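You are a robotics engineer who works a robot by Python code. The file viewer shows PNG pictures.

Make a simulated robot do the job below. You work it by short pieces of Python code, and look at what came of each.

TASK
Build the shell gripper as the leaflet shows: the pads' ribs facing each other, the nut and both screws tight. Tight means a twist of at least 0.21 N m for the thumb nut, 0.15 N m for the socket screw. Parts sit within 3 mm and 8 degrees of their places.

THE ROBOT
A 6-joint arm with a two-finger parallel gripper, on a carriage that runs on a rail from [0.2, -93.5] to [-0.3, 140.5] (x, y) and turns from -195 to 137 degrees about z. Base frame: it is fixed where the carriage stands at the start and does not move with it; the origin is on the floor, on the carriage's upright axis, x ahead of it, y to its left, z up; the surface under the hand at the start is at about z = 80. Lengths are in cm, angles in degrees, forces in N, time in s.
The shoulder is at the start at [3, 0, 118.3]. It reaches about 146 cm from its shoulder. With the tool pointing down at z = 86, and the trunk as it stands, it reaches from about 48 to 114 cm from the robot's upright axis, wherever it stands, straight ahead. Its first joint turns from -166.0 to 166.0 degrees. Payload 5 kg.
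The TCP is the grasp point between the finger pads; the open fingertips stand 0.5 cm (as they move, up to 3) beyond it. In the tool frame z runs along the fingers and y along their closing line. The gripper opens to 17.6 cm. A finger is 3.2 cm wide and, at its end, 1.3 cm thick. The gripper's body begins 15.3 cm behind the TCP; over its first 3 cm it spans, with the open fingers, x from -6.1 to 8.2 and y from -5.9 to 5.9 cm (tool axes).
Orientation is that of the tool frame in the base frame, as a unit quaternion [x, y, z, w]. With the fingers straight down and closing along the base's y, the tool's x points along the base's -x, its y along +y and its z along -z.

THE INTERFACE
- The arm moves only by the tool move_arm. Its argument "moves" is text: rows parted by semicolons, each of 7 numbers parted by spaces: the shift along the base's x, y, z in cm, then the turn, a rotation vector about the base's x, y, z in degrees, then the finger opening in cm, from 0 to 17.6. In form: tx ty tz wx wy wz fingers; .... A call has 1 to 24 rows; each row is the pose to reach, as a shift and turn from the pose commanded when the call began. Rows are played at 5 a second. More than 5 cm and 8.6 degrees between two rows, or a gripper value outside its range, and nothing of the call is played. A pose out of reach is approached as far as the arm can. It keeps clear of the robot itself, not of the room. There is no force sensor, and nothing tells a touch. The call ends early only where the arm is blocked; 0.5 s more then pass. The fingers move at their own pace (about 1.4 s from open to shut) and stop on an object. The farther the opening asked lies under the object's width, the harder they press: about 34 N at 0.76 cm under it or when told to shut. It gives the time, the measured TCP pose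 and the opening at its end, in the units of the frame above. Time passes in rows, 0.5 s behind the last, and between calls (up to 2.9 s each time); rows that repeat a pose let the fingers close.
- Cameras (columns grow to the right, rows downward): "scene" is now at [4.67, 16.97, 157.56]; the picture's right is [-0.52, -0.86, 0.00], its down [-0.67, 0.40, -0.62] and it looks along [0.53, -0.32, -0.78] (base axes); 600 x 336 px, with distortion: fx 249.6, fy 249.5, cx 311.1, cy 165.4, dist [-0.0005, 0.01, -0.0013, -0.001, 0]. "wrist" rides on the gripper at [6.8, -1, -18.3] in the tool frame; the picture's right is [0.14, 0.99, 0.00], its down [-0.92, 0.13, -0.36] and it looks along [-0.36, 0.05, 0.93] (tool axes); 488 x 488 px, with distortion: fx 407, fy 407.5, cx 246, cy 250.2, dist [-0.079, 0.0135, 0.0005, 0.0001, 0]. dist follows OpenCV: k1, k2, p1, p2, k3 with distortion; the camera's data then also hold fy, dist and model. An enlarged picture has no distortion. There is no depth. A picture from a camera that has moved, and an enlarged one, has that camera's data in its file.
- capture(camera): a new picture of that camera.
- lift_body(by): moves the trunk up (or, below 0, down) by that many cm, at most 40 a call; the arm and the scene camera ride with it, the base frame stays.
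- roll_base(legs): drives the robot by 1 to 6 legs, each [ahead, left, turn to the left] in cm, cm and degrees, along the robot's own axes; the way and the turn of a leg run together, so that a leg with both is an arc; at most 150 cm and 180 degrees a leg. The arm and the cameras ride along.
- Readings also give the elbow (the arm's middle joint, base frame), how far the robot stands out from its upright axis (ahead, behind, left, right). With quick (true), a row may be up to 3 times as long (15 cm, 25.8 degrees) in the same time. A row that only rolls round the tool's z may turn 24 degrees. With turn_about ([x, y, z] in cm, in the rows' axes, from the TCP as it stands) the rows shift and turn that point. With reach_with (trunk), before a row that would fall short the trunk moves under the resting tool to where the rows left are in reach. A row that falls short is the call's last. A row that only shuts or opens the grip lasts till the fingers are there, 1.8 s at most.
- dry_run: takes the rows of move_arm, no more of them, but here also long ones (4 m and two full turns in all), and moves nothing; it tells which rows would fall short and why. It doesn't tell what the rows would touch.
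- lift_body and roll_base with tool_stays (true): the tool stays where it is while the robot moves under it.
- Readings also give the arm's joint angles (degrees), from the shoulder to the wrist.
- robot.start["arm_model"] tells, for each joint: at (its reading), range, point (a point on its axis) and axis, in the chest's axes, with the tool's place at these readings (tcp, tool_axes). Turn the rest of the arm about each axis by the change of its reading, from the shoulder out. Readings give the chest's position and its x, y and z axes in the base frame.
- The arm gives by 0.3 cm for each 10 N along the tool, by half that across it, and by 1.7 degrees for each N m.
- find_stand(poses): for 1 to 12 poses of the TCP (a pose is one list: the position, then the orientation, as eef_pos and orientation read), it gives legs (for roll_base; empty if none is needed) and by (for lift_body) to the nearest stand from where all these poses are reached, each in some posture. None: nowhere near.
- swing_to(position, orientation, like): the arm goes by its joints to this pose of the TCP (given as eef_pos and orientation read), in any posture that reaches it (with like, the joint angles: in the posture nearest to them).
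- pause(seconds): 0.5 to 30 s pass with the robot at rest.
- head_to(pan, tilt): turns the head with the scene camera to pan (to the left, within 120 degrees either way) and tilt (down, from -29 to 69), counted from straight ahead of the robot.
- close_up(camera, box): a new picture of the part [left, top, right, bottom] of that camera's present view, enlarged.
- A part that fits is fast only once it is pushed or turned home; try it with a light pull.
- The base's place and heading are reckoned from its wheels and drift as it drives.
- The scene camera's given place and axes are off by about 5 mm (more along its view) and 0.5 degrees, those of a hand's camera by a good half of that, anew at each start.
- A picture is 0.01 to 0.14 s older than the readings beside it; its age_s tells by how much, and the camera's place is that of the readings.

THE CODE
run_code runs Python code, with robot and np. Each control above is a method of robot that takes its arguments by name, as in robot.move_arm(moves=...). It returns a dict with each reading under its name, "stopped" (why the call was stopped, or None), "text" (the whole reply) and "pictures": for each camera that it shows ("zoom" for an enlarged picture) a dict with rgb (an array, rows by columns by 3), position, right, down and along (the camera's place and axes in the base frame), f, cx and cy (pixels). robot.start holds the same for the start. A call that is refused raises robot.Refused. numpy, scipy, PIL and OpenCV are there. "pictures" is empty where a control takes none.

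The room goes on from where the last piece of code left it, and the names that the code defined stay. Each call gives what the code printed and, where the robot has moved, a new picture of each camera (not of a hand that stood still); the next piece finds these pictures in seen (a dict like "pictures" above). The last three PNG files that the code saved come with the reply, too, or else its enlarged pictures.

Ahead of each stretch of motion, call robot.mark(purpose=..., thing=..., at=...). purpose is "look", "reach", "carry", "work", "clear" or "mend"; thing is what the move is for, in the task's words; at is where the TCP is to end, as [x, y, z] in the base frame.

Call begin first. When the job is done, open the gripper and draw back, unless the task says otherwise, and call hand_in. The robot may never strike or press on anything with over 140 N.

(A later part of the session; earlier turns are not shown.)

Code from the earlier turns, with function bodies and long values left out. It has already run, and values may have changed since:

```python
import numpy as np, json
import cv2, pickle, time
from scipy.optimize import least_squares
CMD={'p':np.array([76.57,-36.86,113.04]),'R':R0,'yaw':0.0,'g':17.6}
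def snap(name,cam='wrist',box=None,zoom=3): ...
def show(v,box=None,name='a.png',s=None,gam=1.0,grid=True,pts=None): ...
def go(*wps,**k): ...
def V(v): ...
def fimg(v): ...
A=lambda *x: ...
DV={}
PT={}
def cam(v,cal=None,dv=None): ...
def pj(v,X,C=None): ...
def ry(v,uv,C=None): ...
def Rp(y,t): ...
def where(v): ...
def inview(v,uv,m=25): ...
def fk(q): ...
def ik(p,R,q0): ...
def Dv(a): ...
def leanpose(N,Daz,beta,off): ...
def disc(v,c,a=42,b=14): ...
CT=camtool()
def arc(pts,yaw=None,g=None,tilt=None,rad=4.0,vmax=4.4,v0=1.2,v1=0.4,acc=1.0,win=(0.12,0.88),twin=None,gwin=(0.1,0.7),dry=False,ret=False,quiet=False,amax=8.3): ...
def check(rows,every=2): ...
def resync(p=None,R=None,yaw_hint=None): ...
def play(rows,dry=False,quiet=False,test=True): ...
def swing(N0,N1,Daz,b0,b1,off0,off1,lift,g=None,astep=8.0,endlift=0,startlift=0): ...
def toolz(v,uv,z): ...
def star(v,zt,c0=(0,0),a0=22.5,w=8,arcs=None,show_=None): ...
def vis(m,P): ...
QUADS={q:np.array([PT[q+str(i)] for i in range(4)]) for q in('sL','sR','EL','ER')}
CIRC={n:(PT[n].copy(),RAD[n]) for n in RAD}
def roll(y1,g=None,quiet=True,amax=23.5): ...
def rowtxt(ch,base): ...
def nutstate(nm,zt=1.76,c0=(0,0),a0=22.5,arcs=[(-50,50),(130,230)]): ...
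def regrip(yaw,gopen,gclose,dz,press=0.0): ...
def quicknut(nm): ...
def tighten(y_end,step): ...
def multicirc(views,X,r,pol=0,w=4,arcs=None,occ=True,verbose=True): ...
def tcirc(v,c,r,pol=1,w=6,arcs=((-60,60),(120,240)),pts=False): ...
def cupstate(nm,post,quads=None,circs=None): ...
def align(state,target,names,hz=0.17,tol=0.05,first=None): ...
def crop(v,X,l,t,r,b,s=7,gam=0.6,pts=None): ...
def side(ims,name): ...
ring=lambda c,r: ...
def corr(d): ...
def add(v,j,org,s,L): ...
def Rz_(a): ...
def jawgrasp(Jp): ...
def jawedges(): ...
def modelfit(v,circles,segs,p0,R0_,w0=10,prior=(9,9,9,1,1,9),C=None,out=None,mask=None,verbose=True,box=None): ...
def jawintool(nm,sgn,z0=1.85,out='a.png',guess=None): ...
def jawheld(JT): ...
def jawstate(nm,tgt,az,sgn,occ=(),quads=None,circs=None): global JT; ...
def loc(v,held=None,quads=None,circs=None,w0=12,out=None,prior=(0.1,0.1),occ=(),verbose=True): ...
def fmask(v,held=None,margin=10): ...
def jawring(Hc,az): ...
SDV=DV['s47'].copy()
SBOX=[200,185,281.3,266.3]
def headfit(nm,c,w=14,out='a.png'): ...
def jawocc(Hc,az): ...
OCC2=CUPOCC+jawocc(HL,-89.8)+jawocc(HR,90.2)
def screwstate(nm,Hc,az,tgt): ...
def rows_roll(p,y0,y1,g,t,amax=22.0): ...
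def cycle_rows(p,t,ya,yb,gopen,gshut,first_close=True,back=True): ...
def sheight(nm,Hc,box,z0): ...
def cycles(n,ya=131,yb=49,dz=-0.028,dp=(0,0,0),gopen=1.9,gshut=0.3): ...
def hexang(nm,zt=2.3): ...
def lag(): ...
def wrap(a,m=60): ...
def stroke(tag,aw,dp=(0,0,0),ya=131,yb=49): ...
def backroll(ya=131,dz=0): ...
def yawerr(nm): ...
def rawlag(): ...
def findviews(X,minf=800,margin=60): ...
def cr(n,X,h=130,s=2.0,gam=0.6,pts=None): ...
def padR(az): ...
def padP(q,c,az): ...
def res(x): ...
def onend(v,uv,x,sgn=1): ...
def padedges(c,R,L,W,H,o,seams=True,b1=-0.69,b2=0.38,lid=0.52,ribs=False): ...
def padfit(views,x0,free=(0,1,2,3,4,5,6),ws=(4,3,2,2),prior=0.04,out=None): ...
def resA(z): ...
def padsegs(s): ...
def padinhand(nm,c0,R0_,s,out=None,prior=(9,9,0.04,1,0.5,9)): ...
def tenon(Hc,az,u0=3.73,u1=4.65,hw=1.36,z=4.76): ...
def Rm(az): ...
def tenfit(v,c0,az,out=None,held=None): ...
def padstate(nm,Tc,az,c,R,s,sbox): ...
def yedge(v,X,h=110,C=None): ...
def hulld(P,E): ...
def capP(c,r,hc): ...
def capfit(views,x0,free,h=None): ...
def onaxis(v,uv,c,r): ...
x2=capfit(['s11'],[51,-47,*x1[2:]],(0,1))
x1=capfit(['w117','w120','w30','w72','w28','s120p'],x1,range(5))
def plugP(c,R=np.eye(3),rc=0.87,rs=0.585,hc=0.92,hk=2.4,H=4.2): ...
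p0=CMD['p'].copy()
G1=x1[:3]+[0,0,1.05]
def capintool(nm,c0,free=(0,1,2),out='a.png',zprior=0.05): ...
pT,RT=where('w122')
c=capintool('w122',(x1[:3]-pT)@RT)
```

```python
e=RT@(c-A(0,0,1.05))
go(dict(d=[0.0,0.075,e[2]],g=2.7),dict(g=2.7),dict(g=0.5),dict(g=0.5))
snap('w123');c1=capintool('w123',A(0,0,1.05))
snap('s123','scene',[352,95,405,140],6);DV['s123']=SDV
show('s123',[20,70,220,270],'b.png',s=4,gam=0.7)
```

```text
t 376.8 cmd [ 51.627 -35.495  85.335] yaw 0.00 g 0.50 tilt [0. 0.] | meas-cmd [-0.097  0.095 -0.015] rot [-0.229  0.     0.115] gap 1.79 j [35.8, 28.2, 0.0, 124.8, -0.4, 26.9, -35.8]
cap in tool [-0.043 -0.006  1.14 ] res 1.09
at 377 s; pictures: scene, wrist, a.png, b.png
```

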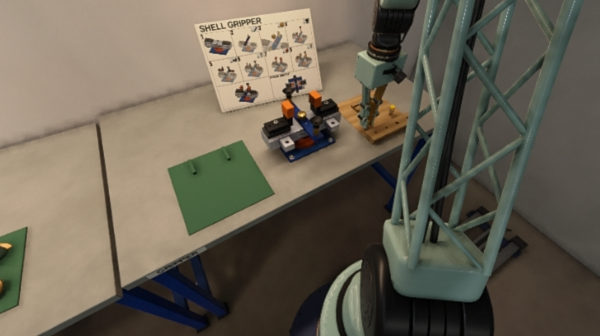

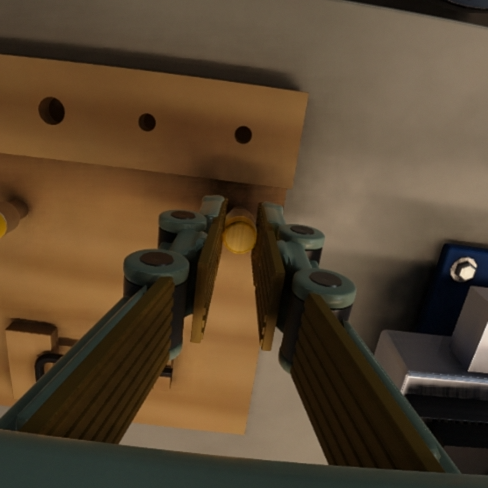

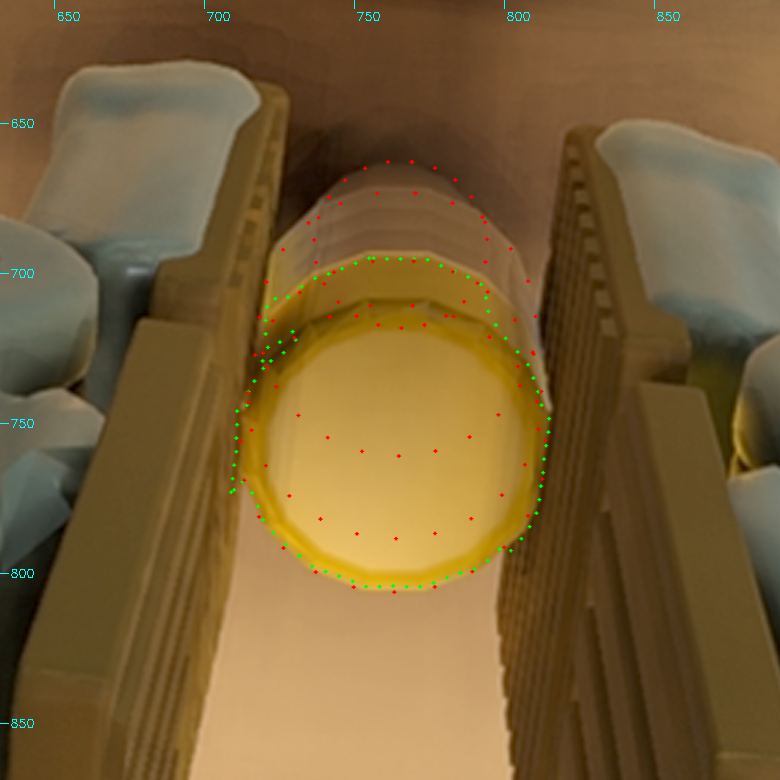

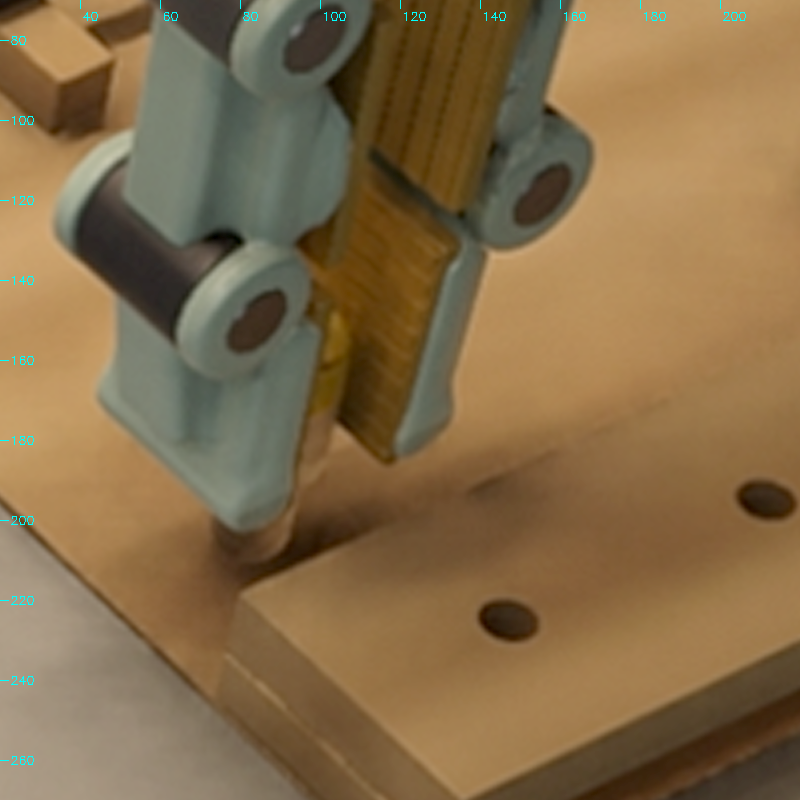

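```python
EL=PT['eL'].copy();ER=PT['eR'].copy()
tg=EL-Rp(0,[0.3,0]).apply(c1+[0,0,4.17])+[0.03,0.05,0]
robot.mark(purpose='carry',thing='plug',at=list(tg-[0,0,1.8]))
p=CMD['p'].copy()
arc([A(p[0]+0.3,p[1],96),A(52.5,-24,102.3),A(*tg[:2],102.3),tg+[0,0,1.3]],tilt=[0.3,0],rad=4.5,v0=1.0,v1=0.3,win=(0.3,0.8))
PLH=[((-1,1),(-1,1),(1.0,3.6)),((-0.7,0.7),(-0.7,0.7),(3.5,5.4))]
def plugstate(nm,c,Hh,sbox):
    snap(nm);pT,RT=loc(nm,PLH,occ=OCC2)
    snap(nm+'z',box=SBOX,zoom=6);DV[nm+'z']=DV[nm]
    snap(nm+'s','scene',sbox,6);DV[nm+'s']=SDV
    Rpl=RT@np.diag([1.,-1,-1]);top=pT+RT@c;tip=top+RT@A(0,0,4.17);d=tip-Hh;print('tip-hole',d)
    col=lambda P,k:[(*q,*k) for q in P]
    a=cr(nm+'s',Hh+[0,0,1.5],h=50,s=7.5,gam=0.7,pts=col(pj(nm+'s',plugP(top,Rpl,H=4.17)[-len(ring(top,1)):]),(255,0,0))+col(pj(nm+'s',ring(Hh,0.657)),(0,255,0)))
    b=show(nm+'z',[110,0,380,330],None,s=2.28,gam=0.6,pts=col(pj(nm+'z',plugP(top,Rpl,H=4.17)),(255,0,0))+col(pj(nm+'z',ring(Hh,0.657)),(0,255,0)))
    side([a,b],'a.png');return d
d=plugstate('w124',c1,EL,[268,122,304,158])
```

```text
t 380.5 cmd [53.602 -4.85  94.345] yaw 0.00 g 0.50 tilt [0.3 0. ] | meas-cmd [-0.072 -0.09   0.135] rot [-0.415 -0.115  0.114] gap 1.79 j [5.3, 15.2, 0.0, 132.0, -0.2, 32.7, -5.4]
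loc w124 [-0.046  0.028 -0.106  0.049 -0.033 -0.177] n 109 / 157 med 0.26 in 0.84
tool [53.528 -4.949 94.496] -cmd [-0.073 -0.099  0.151] rot-cmd [-0.535 -0.178  0.111]
tip-hole [-0.027 -0.098  1.451]
at 380 s; pictures: scene, wrist, a.png
```

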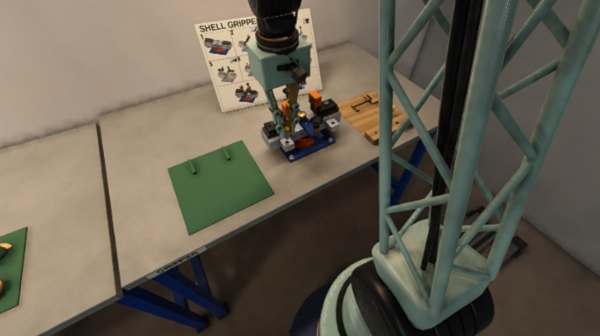

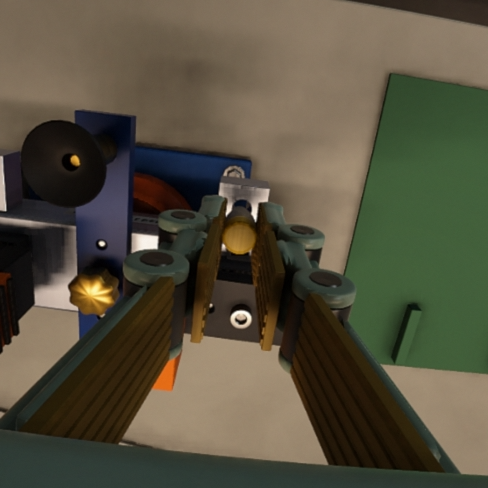

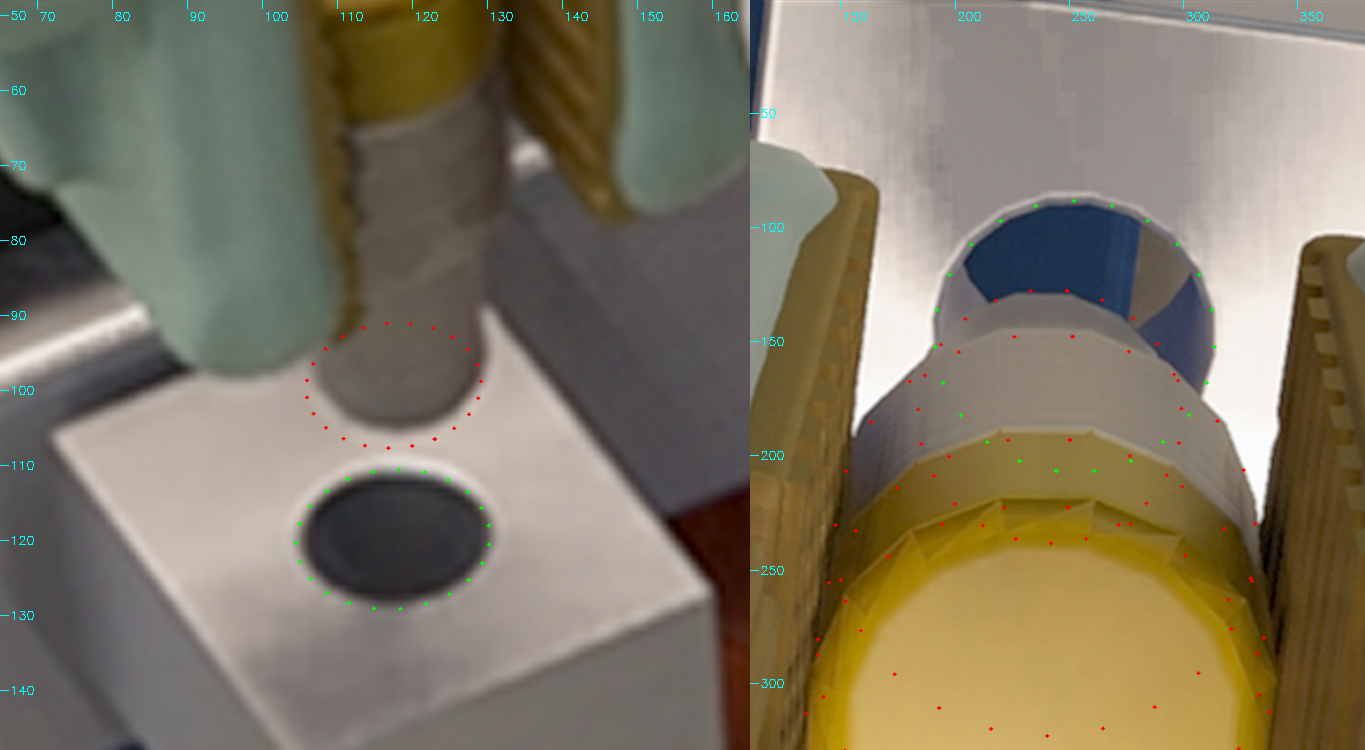

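```python
p0=CMD['p'].copy()
go(dict(p=p0+[0.02,0.07,-0.7],tilt=[0.45,0.05]),dict(p=p0+[0.02,0.07,-1.25]))
d=plugstate('w125',c1,EL,[268,122,304,158])
```

```text
t 381.4 cmd [53.622 -4.78  93.095] yaw 0.00 g 0.50 tilt [0.45 0.05] | meas-cmd [-0.162 -0.05   0.005] rot [-0.106 -0.394  0.113] gap 1.79 j [5.5, 16.3, 0.0, 133.0, 0.8, 30.4, -6.4]
loc w125 [-0.063  0.069  0.099 -0.004 -0.02  -0.033] n 91 / 142 med 0.43 in 0.91
tool [53.534 -4.854 92.937] -cmd [-0.088 -0.074 -0.158] rot-cmd [-0.161 -0.542  0.016]
tip-hole [ 0.008  0.045 -0.107]
at 381 s; pictures: scene, wrist, a.png
```

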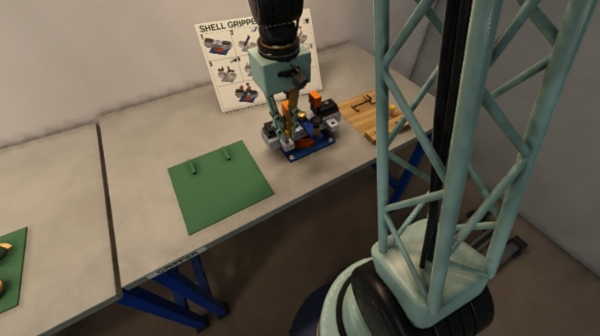

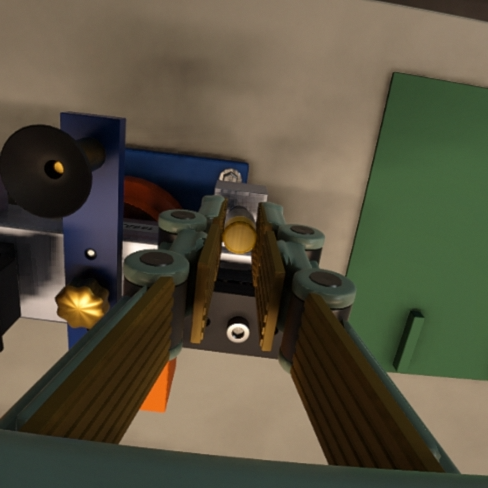

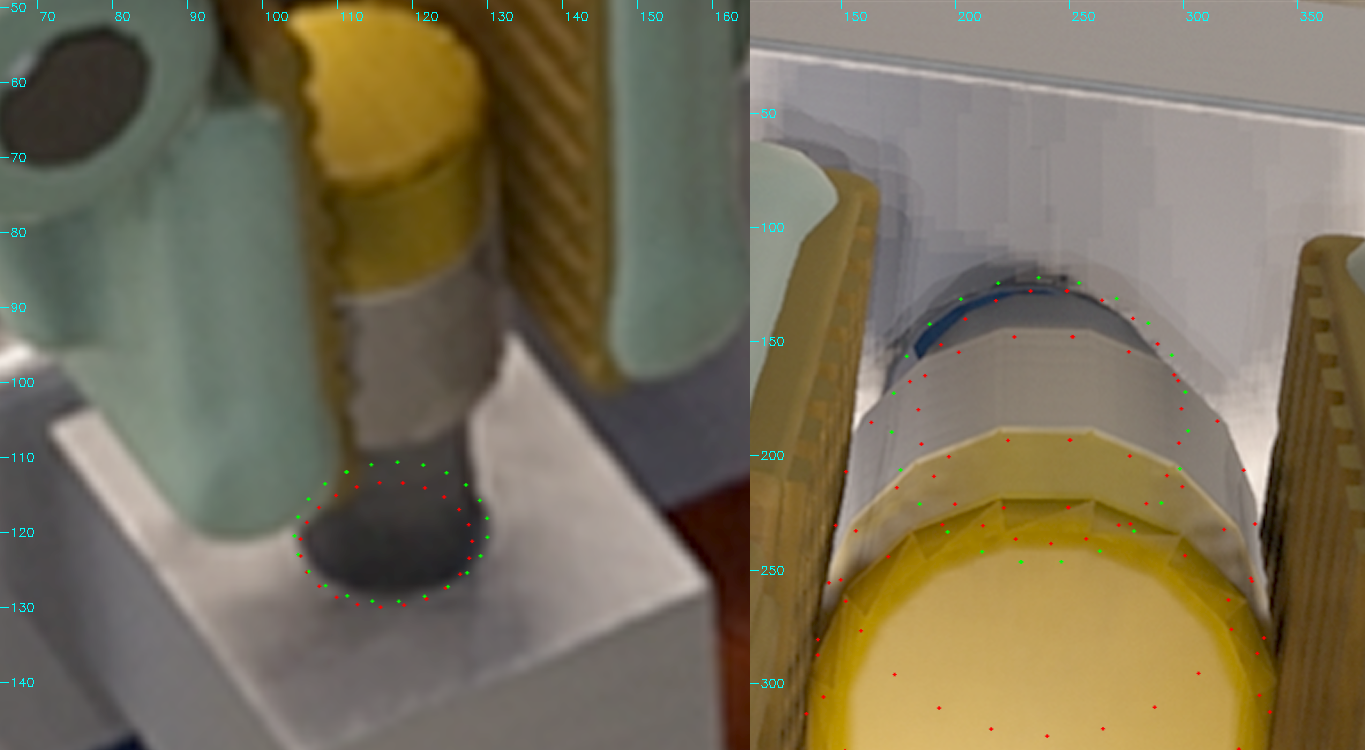

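```python
p0=CMD['p'].copy()
go(dict(p=p0+[0,-0.04,-0.1]),dict(p=p0+[0,-0.04,-0.35]),dict(p=p0+[0,-0.04,-0.65]))
d=plugstate('w126',c1,EL,[268,122,304,158])
```

```text
t 382.2 cmd [53.622 -4.82  92.445] yaw 0.00 g 0.50 tilt [0.45 0.05] | meas-cmd [-0.132  0.01   0.055] rot [-0.335 -0.394  0.113] gap 1.79 j [5.3, 16.8, 0.0, 133.0, 0.3, 29.9, -5.9]
loc w126 [-0.08   0.036 -0.046 -0.004 -0.022 -0.046] n 92 / 138 med 0.25 in 0.80
tool [53.574 -4.81  92.563] -cmd [-0.048  0.01   0.118] rot-cmd [-0.341 -0.426  0.181]
tip-hole [ 0.037  0.072 -0.482]
at 382 s; pictures: scene, wrist, a.png
```

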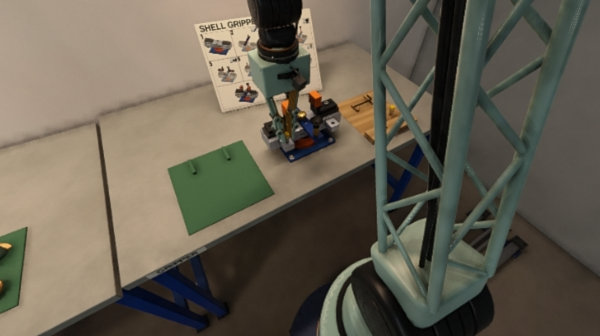

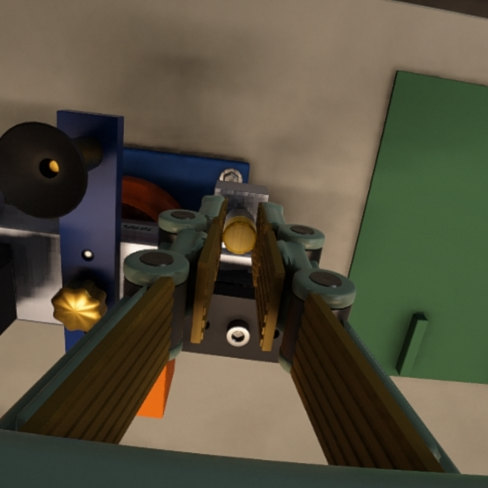

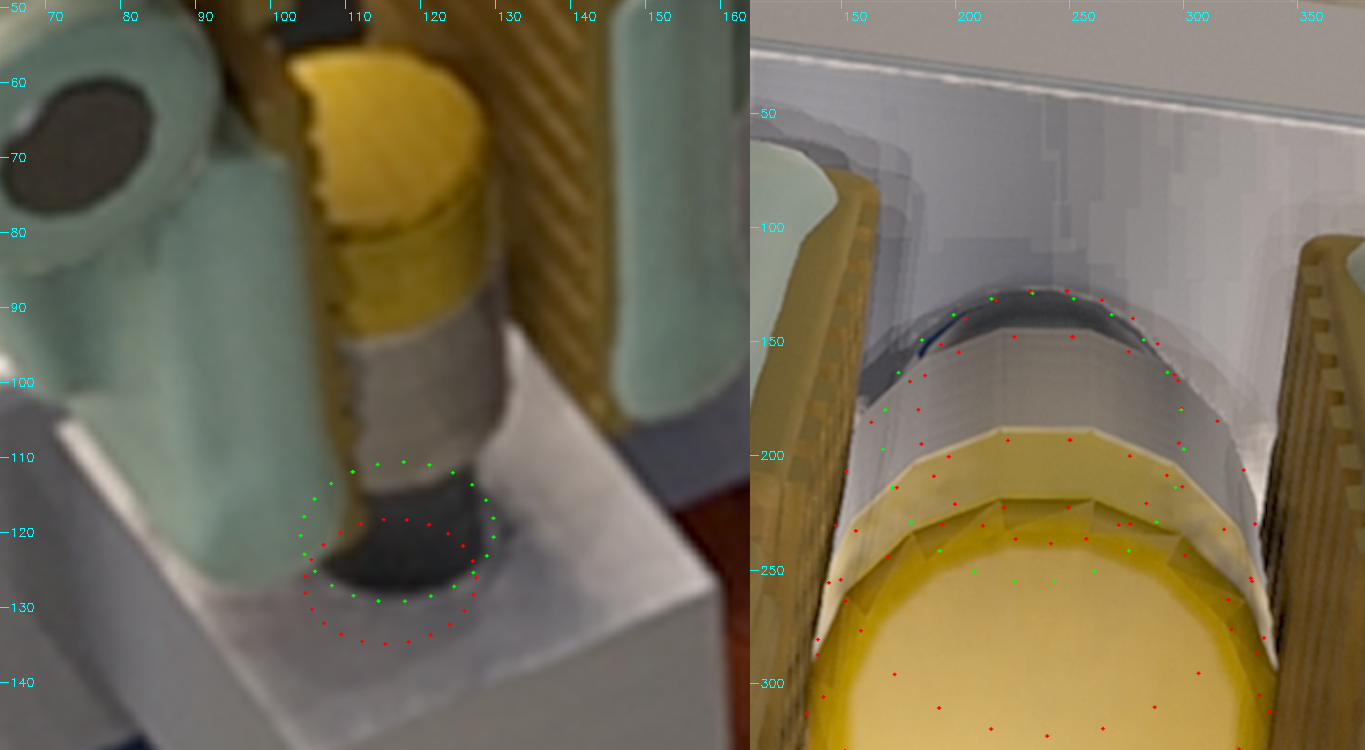

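```python
robot.mark(purpose='work',thing='plug',at=[53.61,-4.86,90.6])
p0=CMD['p'].copy()+[-0.01,-0.045,0]
go(*[dict(p=A(*p0[:2],z)) for z in(92.1,91.7,91.35,91.05,90.8,90.6)])
d=plugstate('w127',c1,EL,[268,122,304,158])
```

```text
t 383.6 cmd [53.612 -4.865 90.6  ] yaw 0.00 g 0.50 tilt [0.45 0.05] | meas-cmd [-0.102 -0.125  0.59 ] rot [-0.221 -0.509  0.113] gap 1.79 j [5.5, 18.0, 0.0, 133.7, 0.7, 27.9, -6.4]
loc w127 [-0.096 -0.019 -0.004  0.029 -0.067 -0.023] n 90 / 123 med 0.25 in 0.82
tool [53.63  -4.913 91.188] -cmd [ 0.018 -0.048  0.588] rot-cmd [-0.288 -0.545  0.111]
tip-hole [ 0.104 -0.025 -1.857]
at 384 s; pictures: scene, wrist, a.png
```

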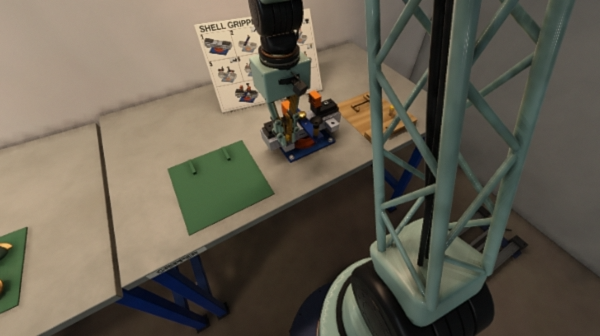

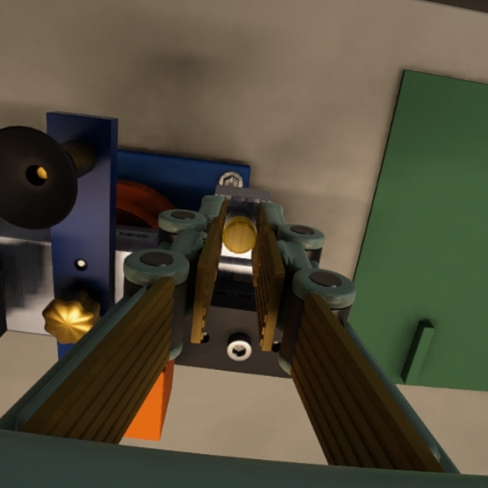

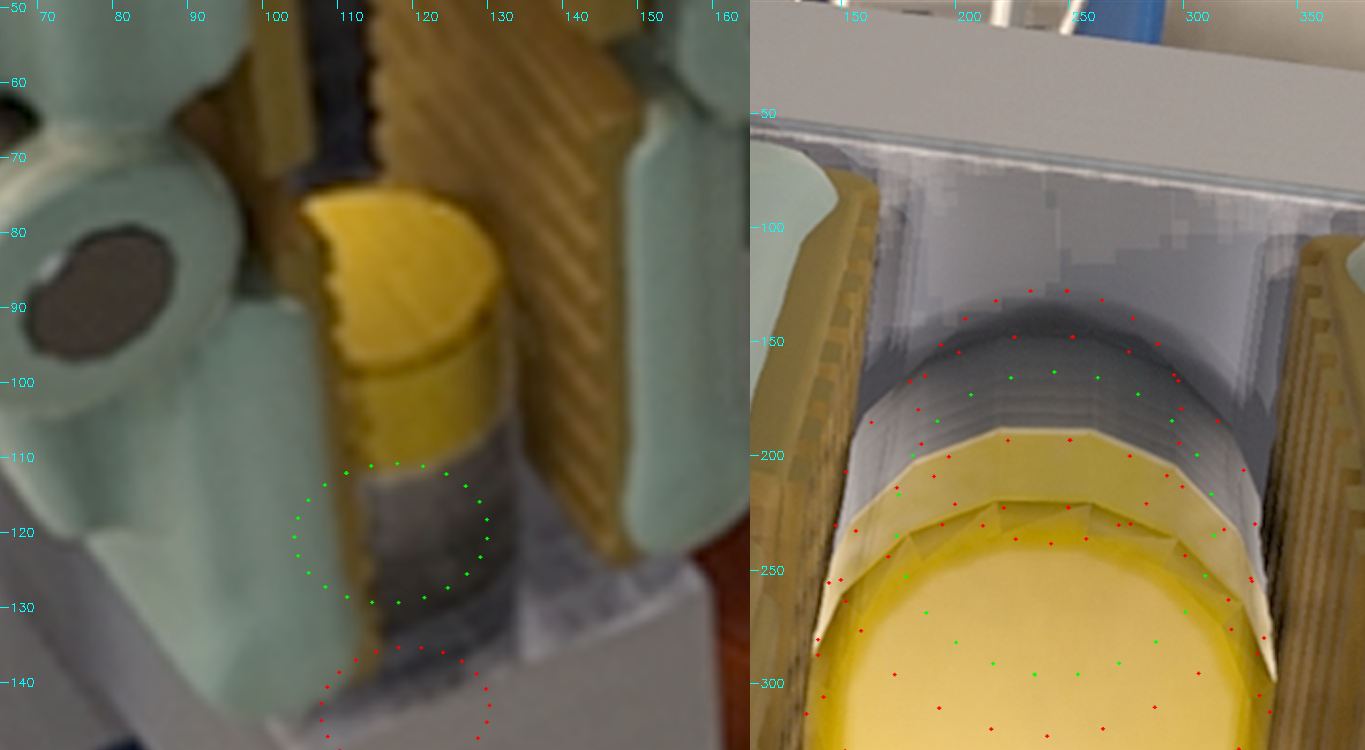

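```python
p0=CMD['p'].copy()
robot.mark(purpose='clear',thing='plug',at=[53.6,-4.87,100])
go(dict(p=A(*p0[:2],91.15)),dict(g=3.2),quiet=True)
G2=x2[:3]+[-0.05,0.05,1.15]
robot.mark(purpose='reach',thing='plug',at=list(G2))
arc([A(*p0[:2],100.6),A(53.3,-24,100.6),A(*G2[:2],94),G2+[0,0,1.0]],g=3.8,tilt=[0.2,0],rad=4,win=(0.3,0.7),gwin=(0.3,0.6),v0=1.0,v1=0.35)
snap('w128');pT,RT=where('w128')
c=capintool('w128',A(0,0,2.05),zprior=0.15);print(pT+RT@c)
snap('s128','scene',[255,88,345,165],6);DV['s128']=SDV;show('s128',None,'b.png',s=1.8,gam=0.7)
```

```text
t 388.5 cmd [ 52.909 -48.898  86.323] yaw 0.00 g 3.80 tilt [0.2 0. ] | meas-cmd [-0.179  0.008 -0.153] rot [-0.2    0.    -0.229] gap 3.77 j [44.2, 32.9, 0.0, 112.1, 0.0, 34.9, -44.2]
tool [ 52.772 -48.939  86.138] -cmd [-0.137 -0.04  -0.185] rot-cmd [-0.28   0.003 -0.194]
cap in tool [-0.142 -0.144  2.143] res 0.31
[ 52.914 -49.086  83.996]
at 389 s; pictures: scene, wrist, a.png, b.png
```

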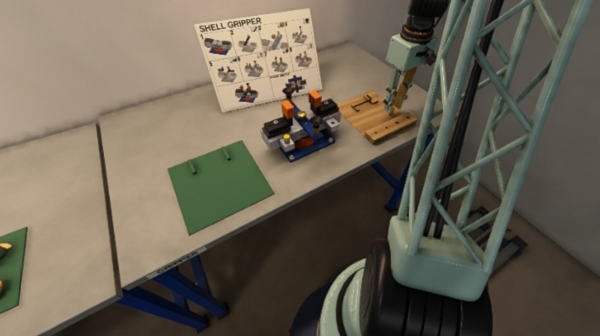

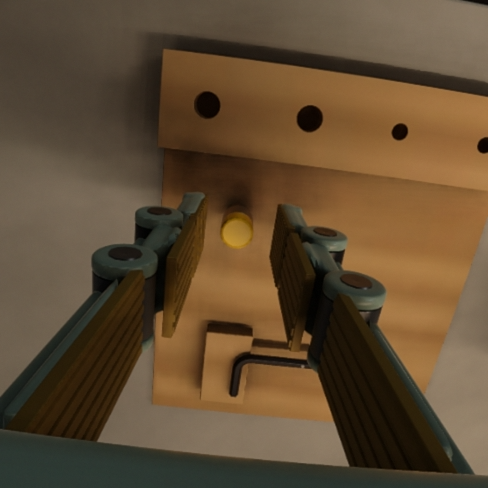

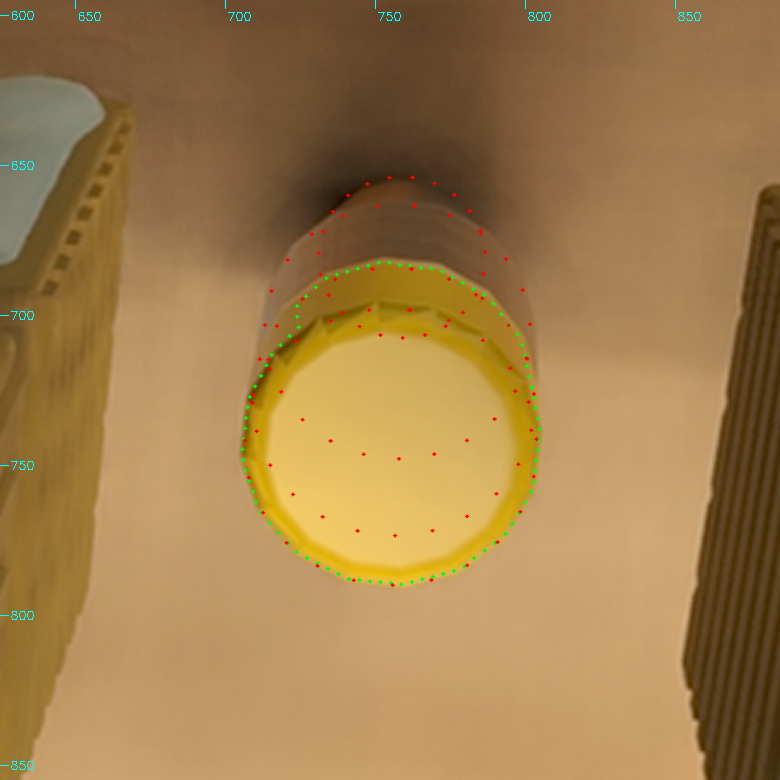

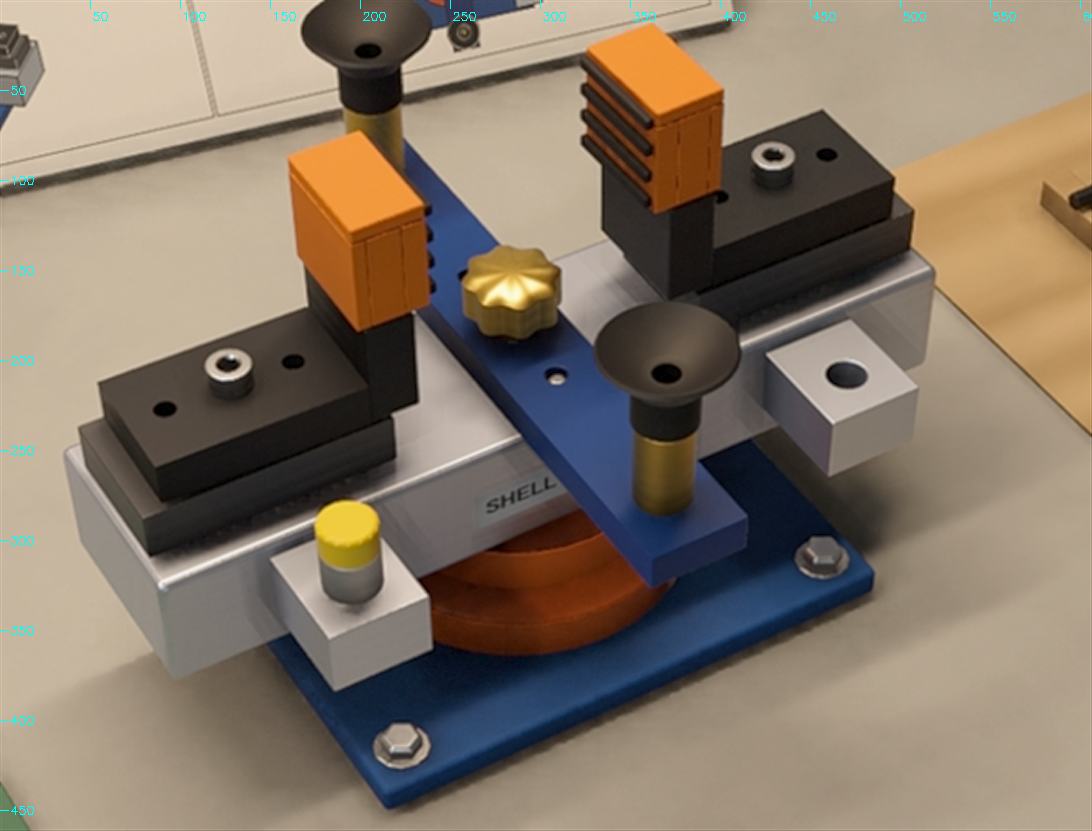

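```python
e=RT@(c-A(0,0,1.12))
go(dict(d=[*corr(e),e[2]],g=2.7),dict(g=2.7),dict(g=0.5),dict(g=0.5))
snap('w129');c2=capintool('w129',A(0,0,1.14))
```

```text
t 389.9 cmd [ 53.023 -49.016  85.301] yaw 0.00 g 0.50 tilt [0.2 0. ] | meas-cmd [-0.163 -0.124 -0.151] rot [-0.315 -0.114 -0.229] gap 1.78 j [44.3, 33.7, 0.0, 112.2, 0.0, 34.0, -44.3]
cap in tool [-0.08  -0.022  1.144] res 0.72
at 390 s; pictures: scene, wrist, a.png
```

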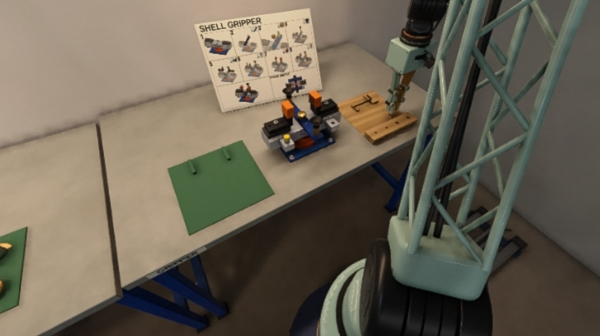

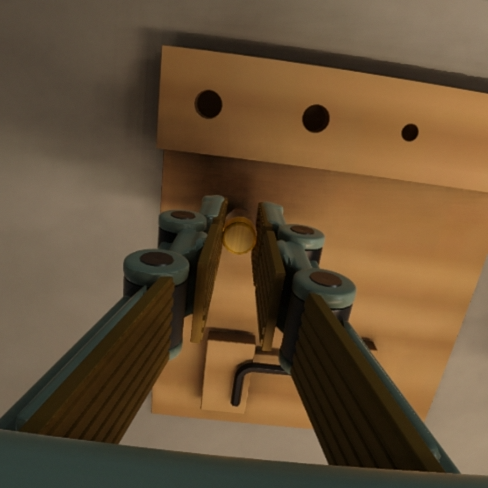

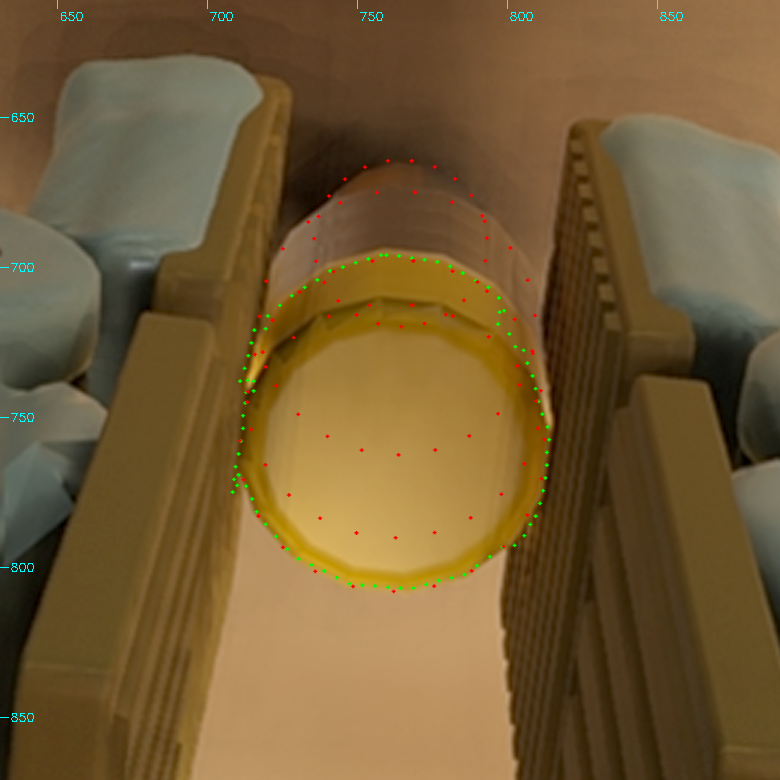

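```python
tg=ER-Rp(0,[0.35,0.1]).apply(c2+[0,0,4.17])+[0.02,0.05,0]
robot.mark(purpose='carry',thing='plug',at=list(tg-[0,0,1.8]))
p=CMD['p'].copy()
arc([A(*p[:2],92),A(53.4,-31,97.3),A(*tg[:2],97.3),tg+[0,0,1.2]],tilt=[0.35,0.1],rad=4,v0=1.0,v1=0.3,win=(0.3,0.8))
d=plugstate('w130',c2,ER,[312,105,348,141])
```

```text
t 393.0 cmd [ 53.637 -21.843  94.242] yaw 0.00 g 0.50 tilt [0.35 0.1 ] | meas-cmd [-0.077  0.003 -0.002] rot [-0.35  -0.099 -0.229] gap 1.78 j [23.1, 18.3, 0.0, 127.1, 0.0, 34.6, -23.1]
loc w130 [-0.05   0.018 -0.087  0.052 -0.11   0.048] n 116 / 151 med 0.24 in 0.82
tool [ 53.687 -21.805  94.228] -cmd [ 0.05   0.038 -0.014] rot-cmd [-0.414 -0.198 -0.196]
tip-hole [0.089 0.049 1.187]
at 393 s; pictures: scene, wrist, a.png
```

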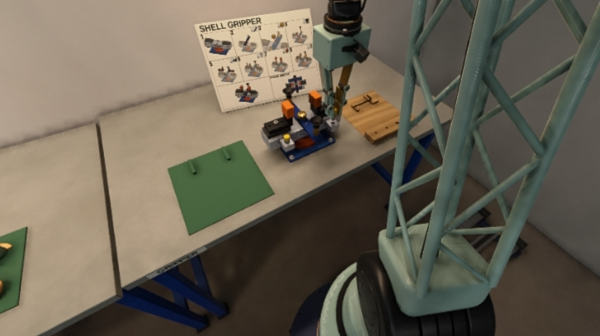

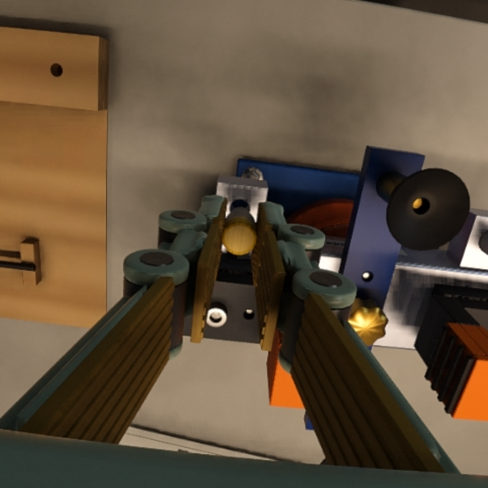

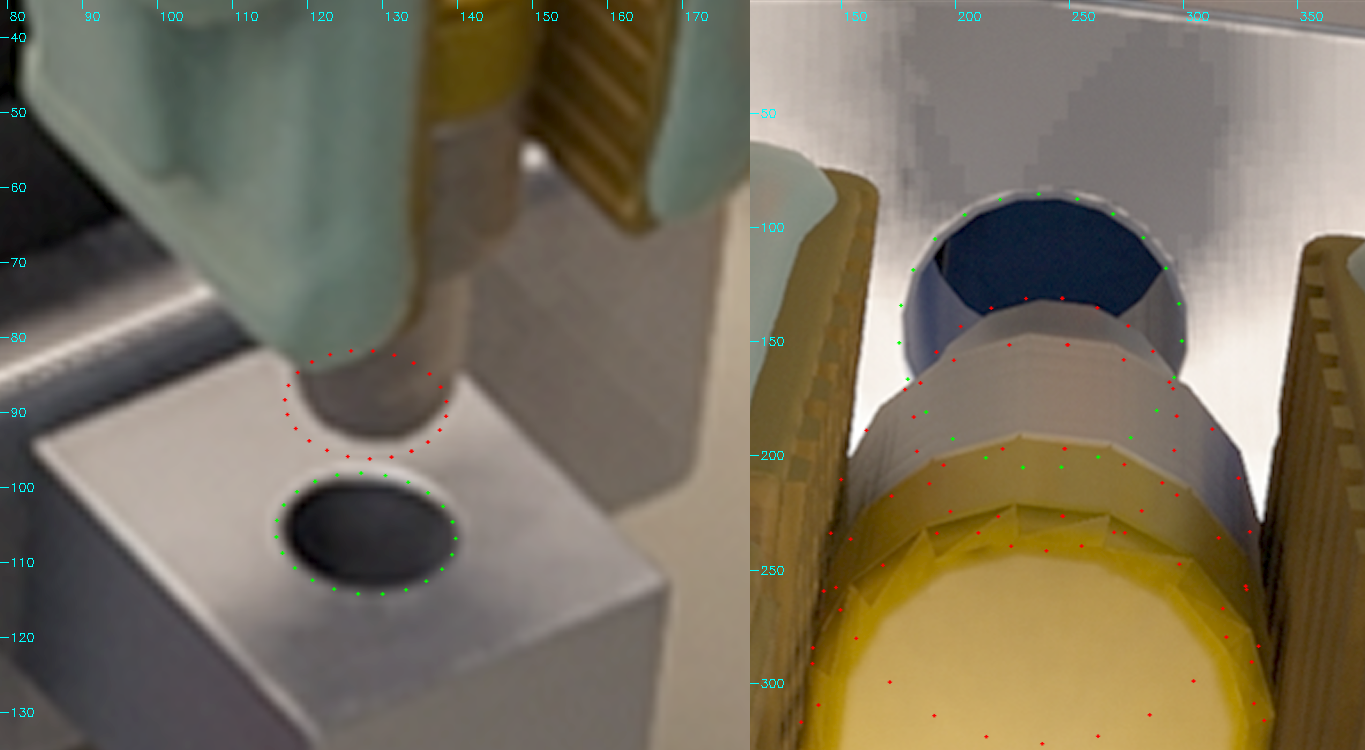

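```python
p0=CMD['p'].copy()
go(dict(p=p0+[-0.05,-0.03,-0.65]),dict(p=p0+[-0.05,-0.03,-1.1]))
d=plugstate('w131',c2,ER,[312,105,348,141])
```

```text
t 393.7 cmd [ 53.587 -21.873  93.142] yaw 0.00 g 0.50 tilt [0.35 0.1 ] | meas-cmd [-0.137 -0.047 -0.202] rot [-0.465 -0.214 -0.229] gap 1.78 j [23.2, 19.2, 0.0, 127.8, -0.1, 32.9, -23.2]
loc w131 [0.055 0.    0.105 0.046 0.061 0.103] n 112 / 132 med 0.39 in 0.89
tool [ 53.58  -21.853  92.869] -cmd [-0.006  0.02  -0.274] rot-cmd [-0.354 -0.236 -0.347]
tip-hole [-0.014  0.007 -0.173]
at 394 s; pictures: scene, wrist, a.png
```

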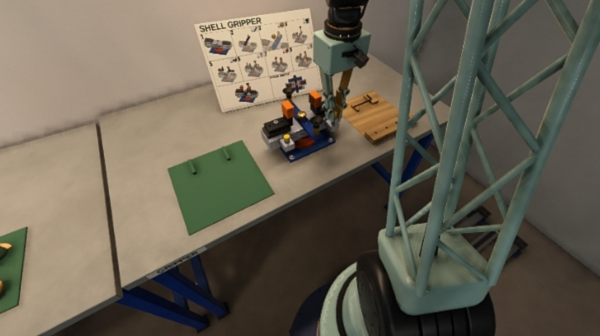

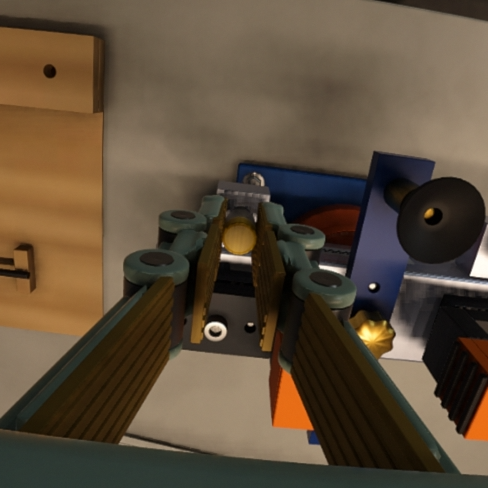

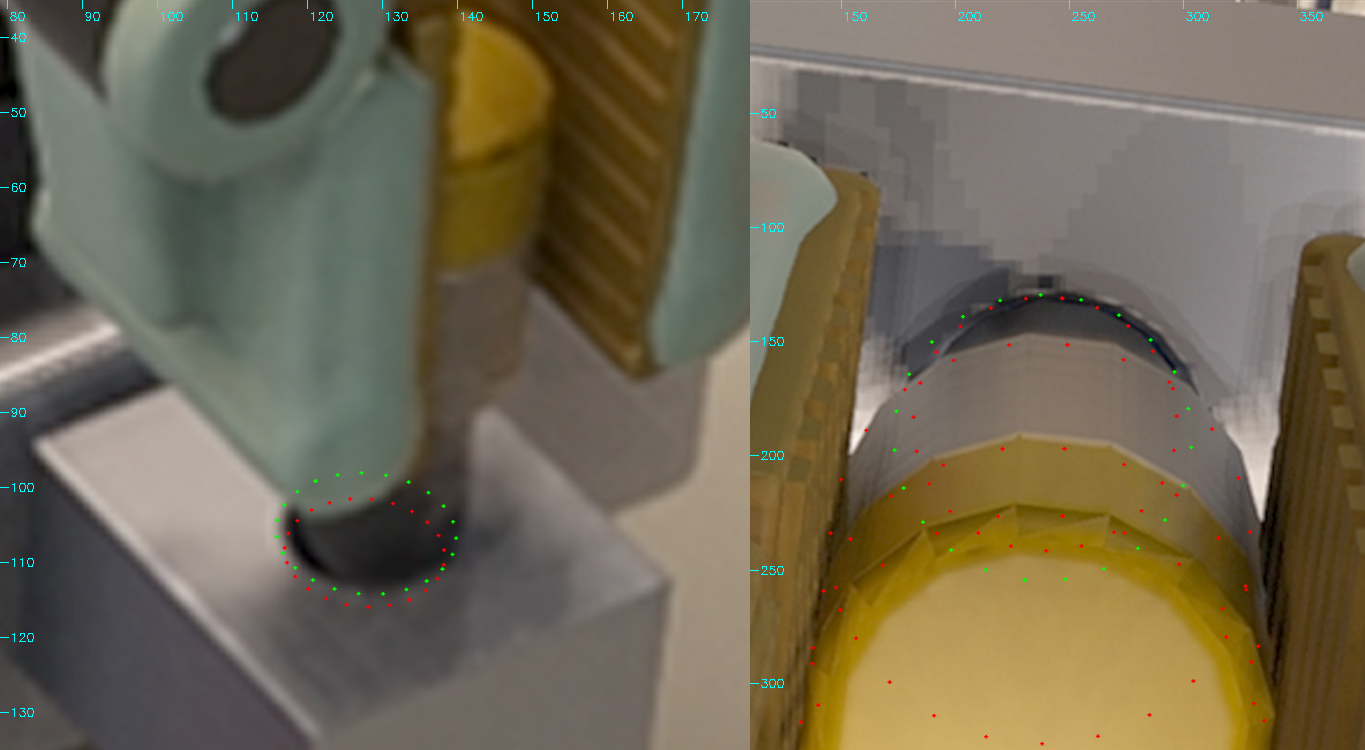

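```python
robot.mark(purpose='work',thing='plug',at=[53.59,-21.87,90.6])
p0=CMD['p'].copy()
go(*[dict(p=A(*p0[:2],z)) for z in(92.95,92.7,92.4)])
d=plugstate('w132',c2,ER,[312,105,348,141])
```

```text
t 394.6 cmd [ 53.587 -21.873  92.4  ] yaw 0.00 g 0.50 tilt [0.35 0.1 ] | meas-cmd [0.043 0.103 0.04 ] rot [-0.35  -0.443 -0.23 ] gap 1.78 j [23.2, 19.5, 0.0, 128.2, 0.0, 31.9, -23.2]
loc w132 [ 0.093  0.154  0.005 -0.063  0.089  0.115] n 102 / 120 med 0.41 in 0.82
tool [ 53.614 -21.81   92.329] -cmd [ 0.027  0.063 -0.071] rot-cmd [-0.397 -0.342 -0.318]
tip-hole [ 0.029  0.045 -0.712]
at 395 s; pictures: scene, wrist, a.png
```

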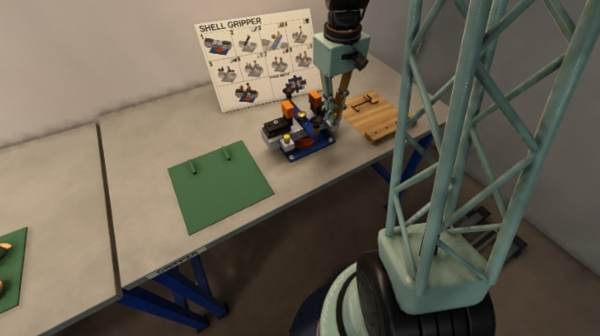

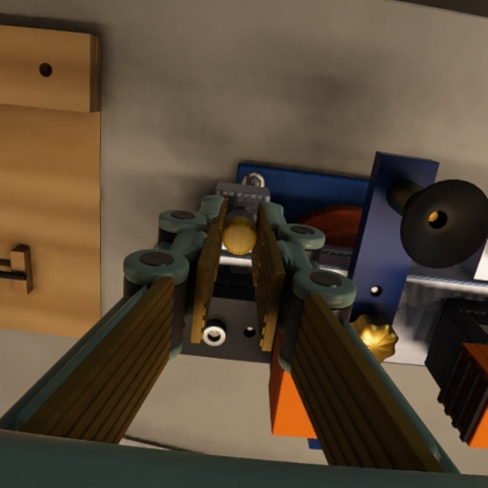

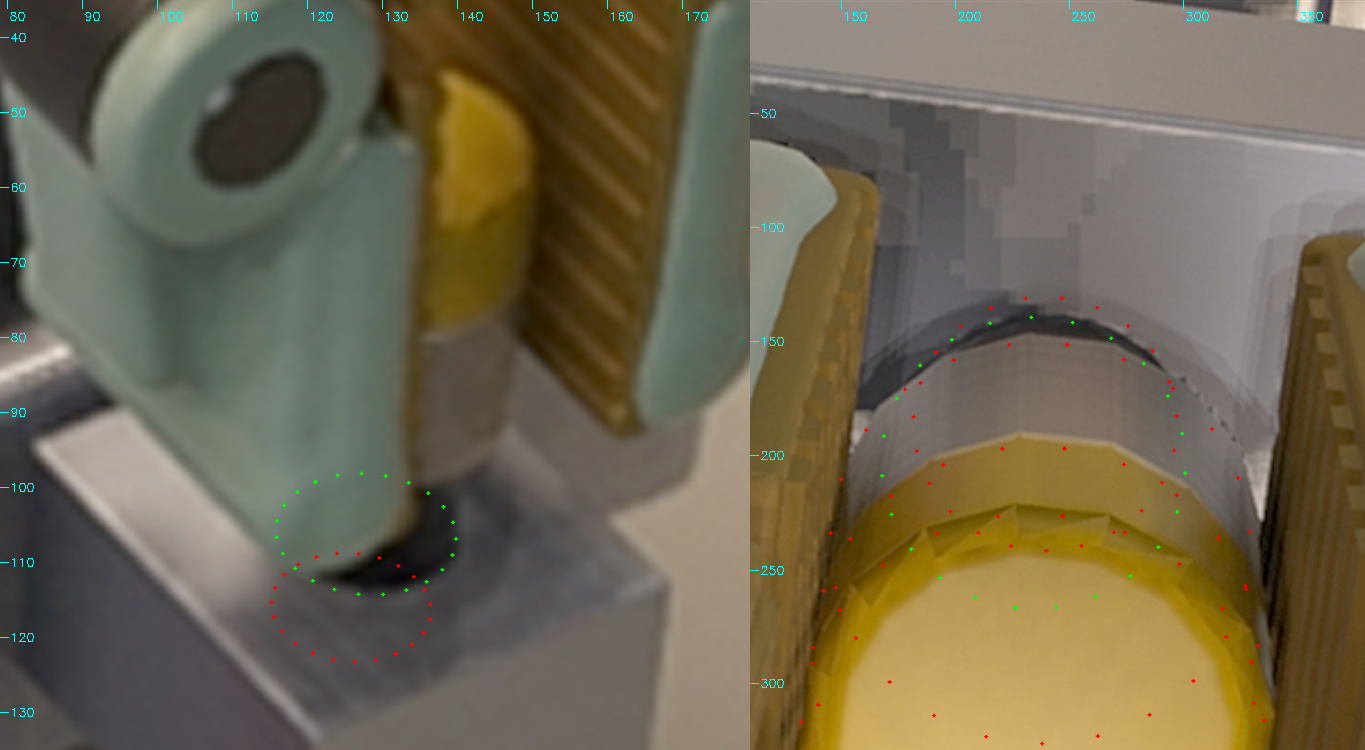

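```python
p0=CMD['p'].copy()+[-0.01,-0.025,0]
go(*[dict(p=A(*p0[:2],z)) for z in(92.05,91.7,91.35,91.05,90.8,90.6)])
d=plugstate('w133',c2,ER,[312,105,348,141])
```

```text
t 396.0 cmd [ 53.577 -21.898  90.6  ] yaw 0.00 g 0.50 tilt [0.35 0.1 ] | meas-cmd [-0.037  0.068  0.62 ] rot [-0.236 -0.214 -0.23 ] gap 1.78 j [23.3, 20.7, 0.0, 128.6, 0.3, 30.5, -23.6]
loc w133 [ 0.114  0.146  0.121 -0.049  0.031  0.045] n 88 / 104 med 0.30 in 0.88
tool [ 53.684 -21.828  91.084] -cmd [0.108 0.07  0.484] rot-cmd [-0.249 -0.443 -0.147]
tip-hole [ 0.109  0.042 -1.958]
at 396 s; pictures: scene, wrist, a.png
```

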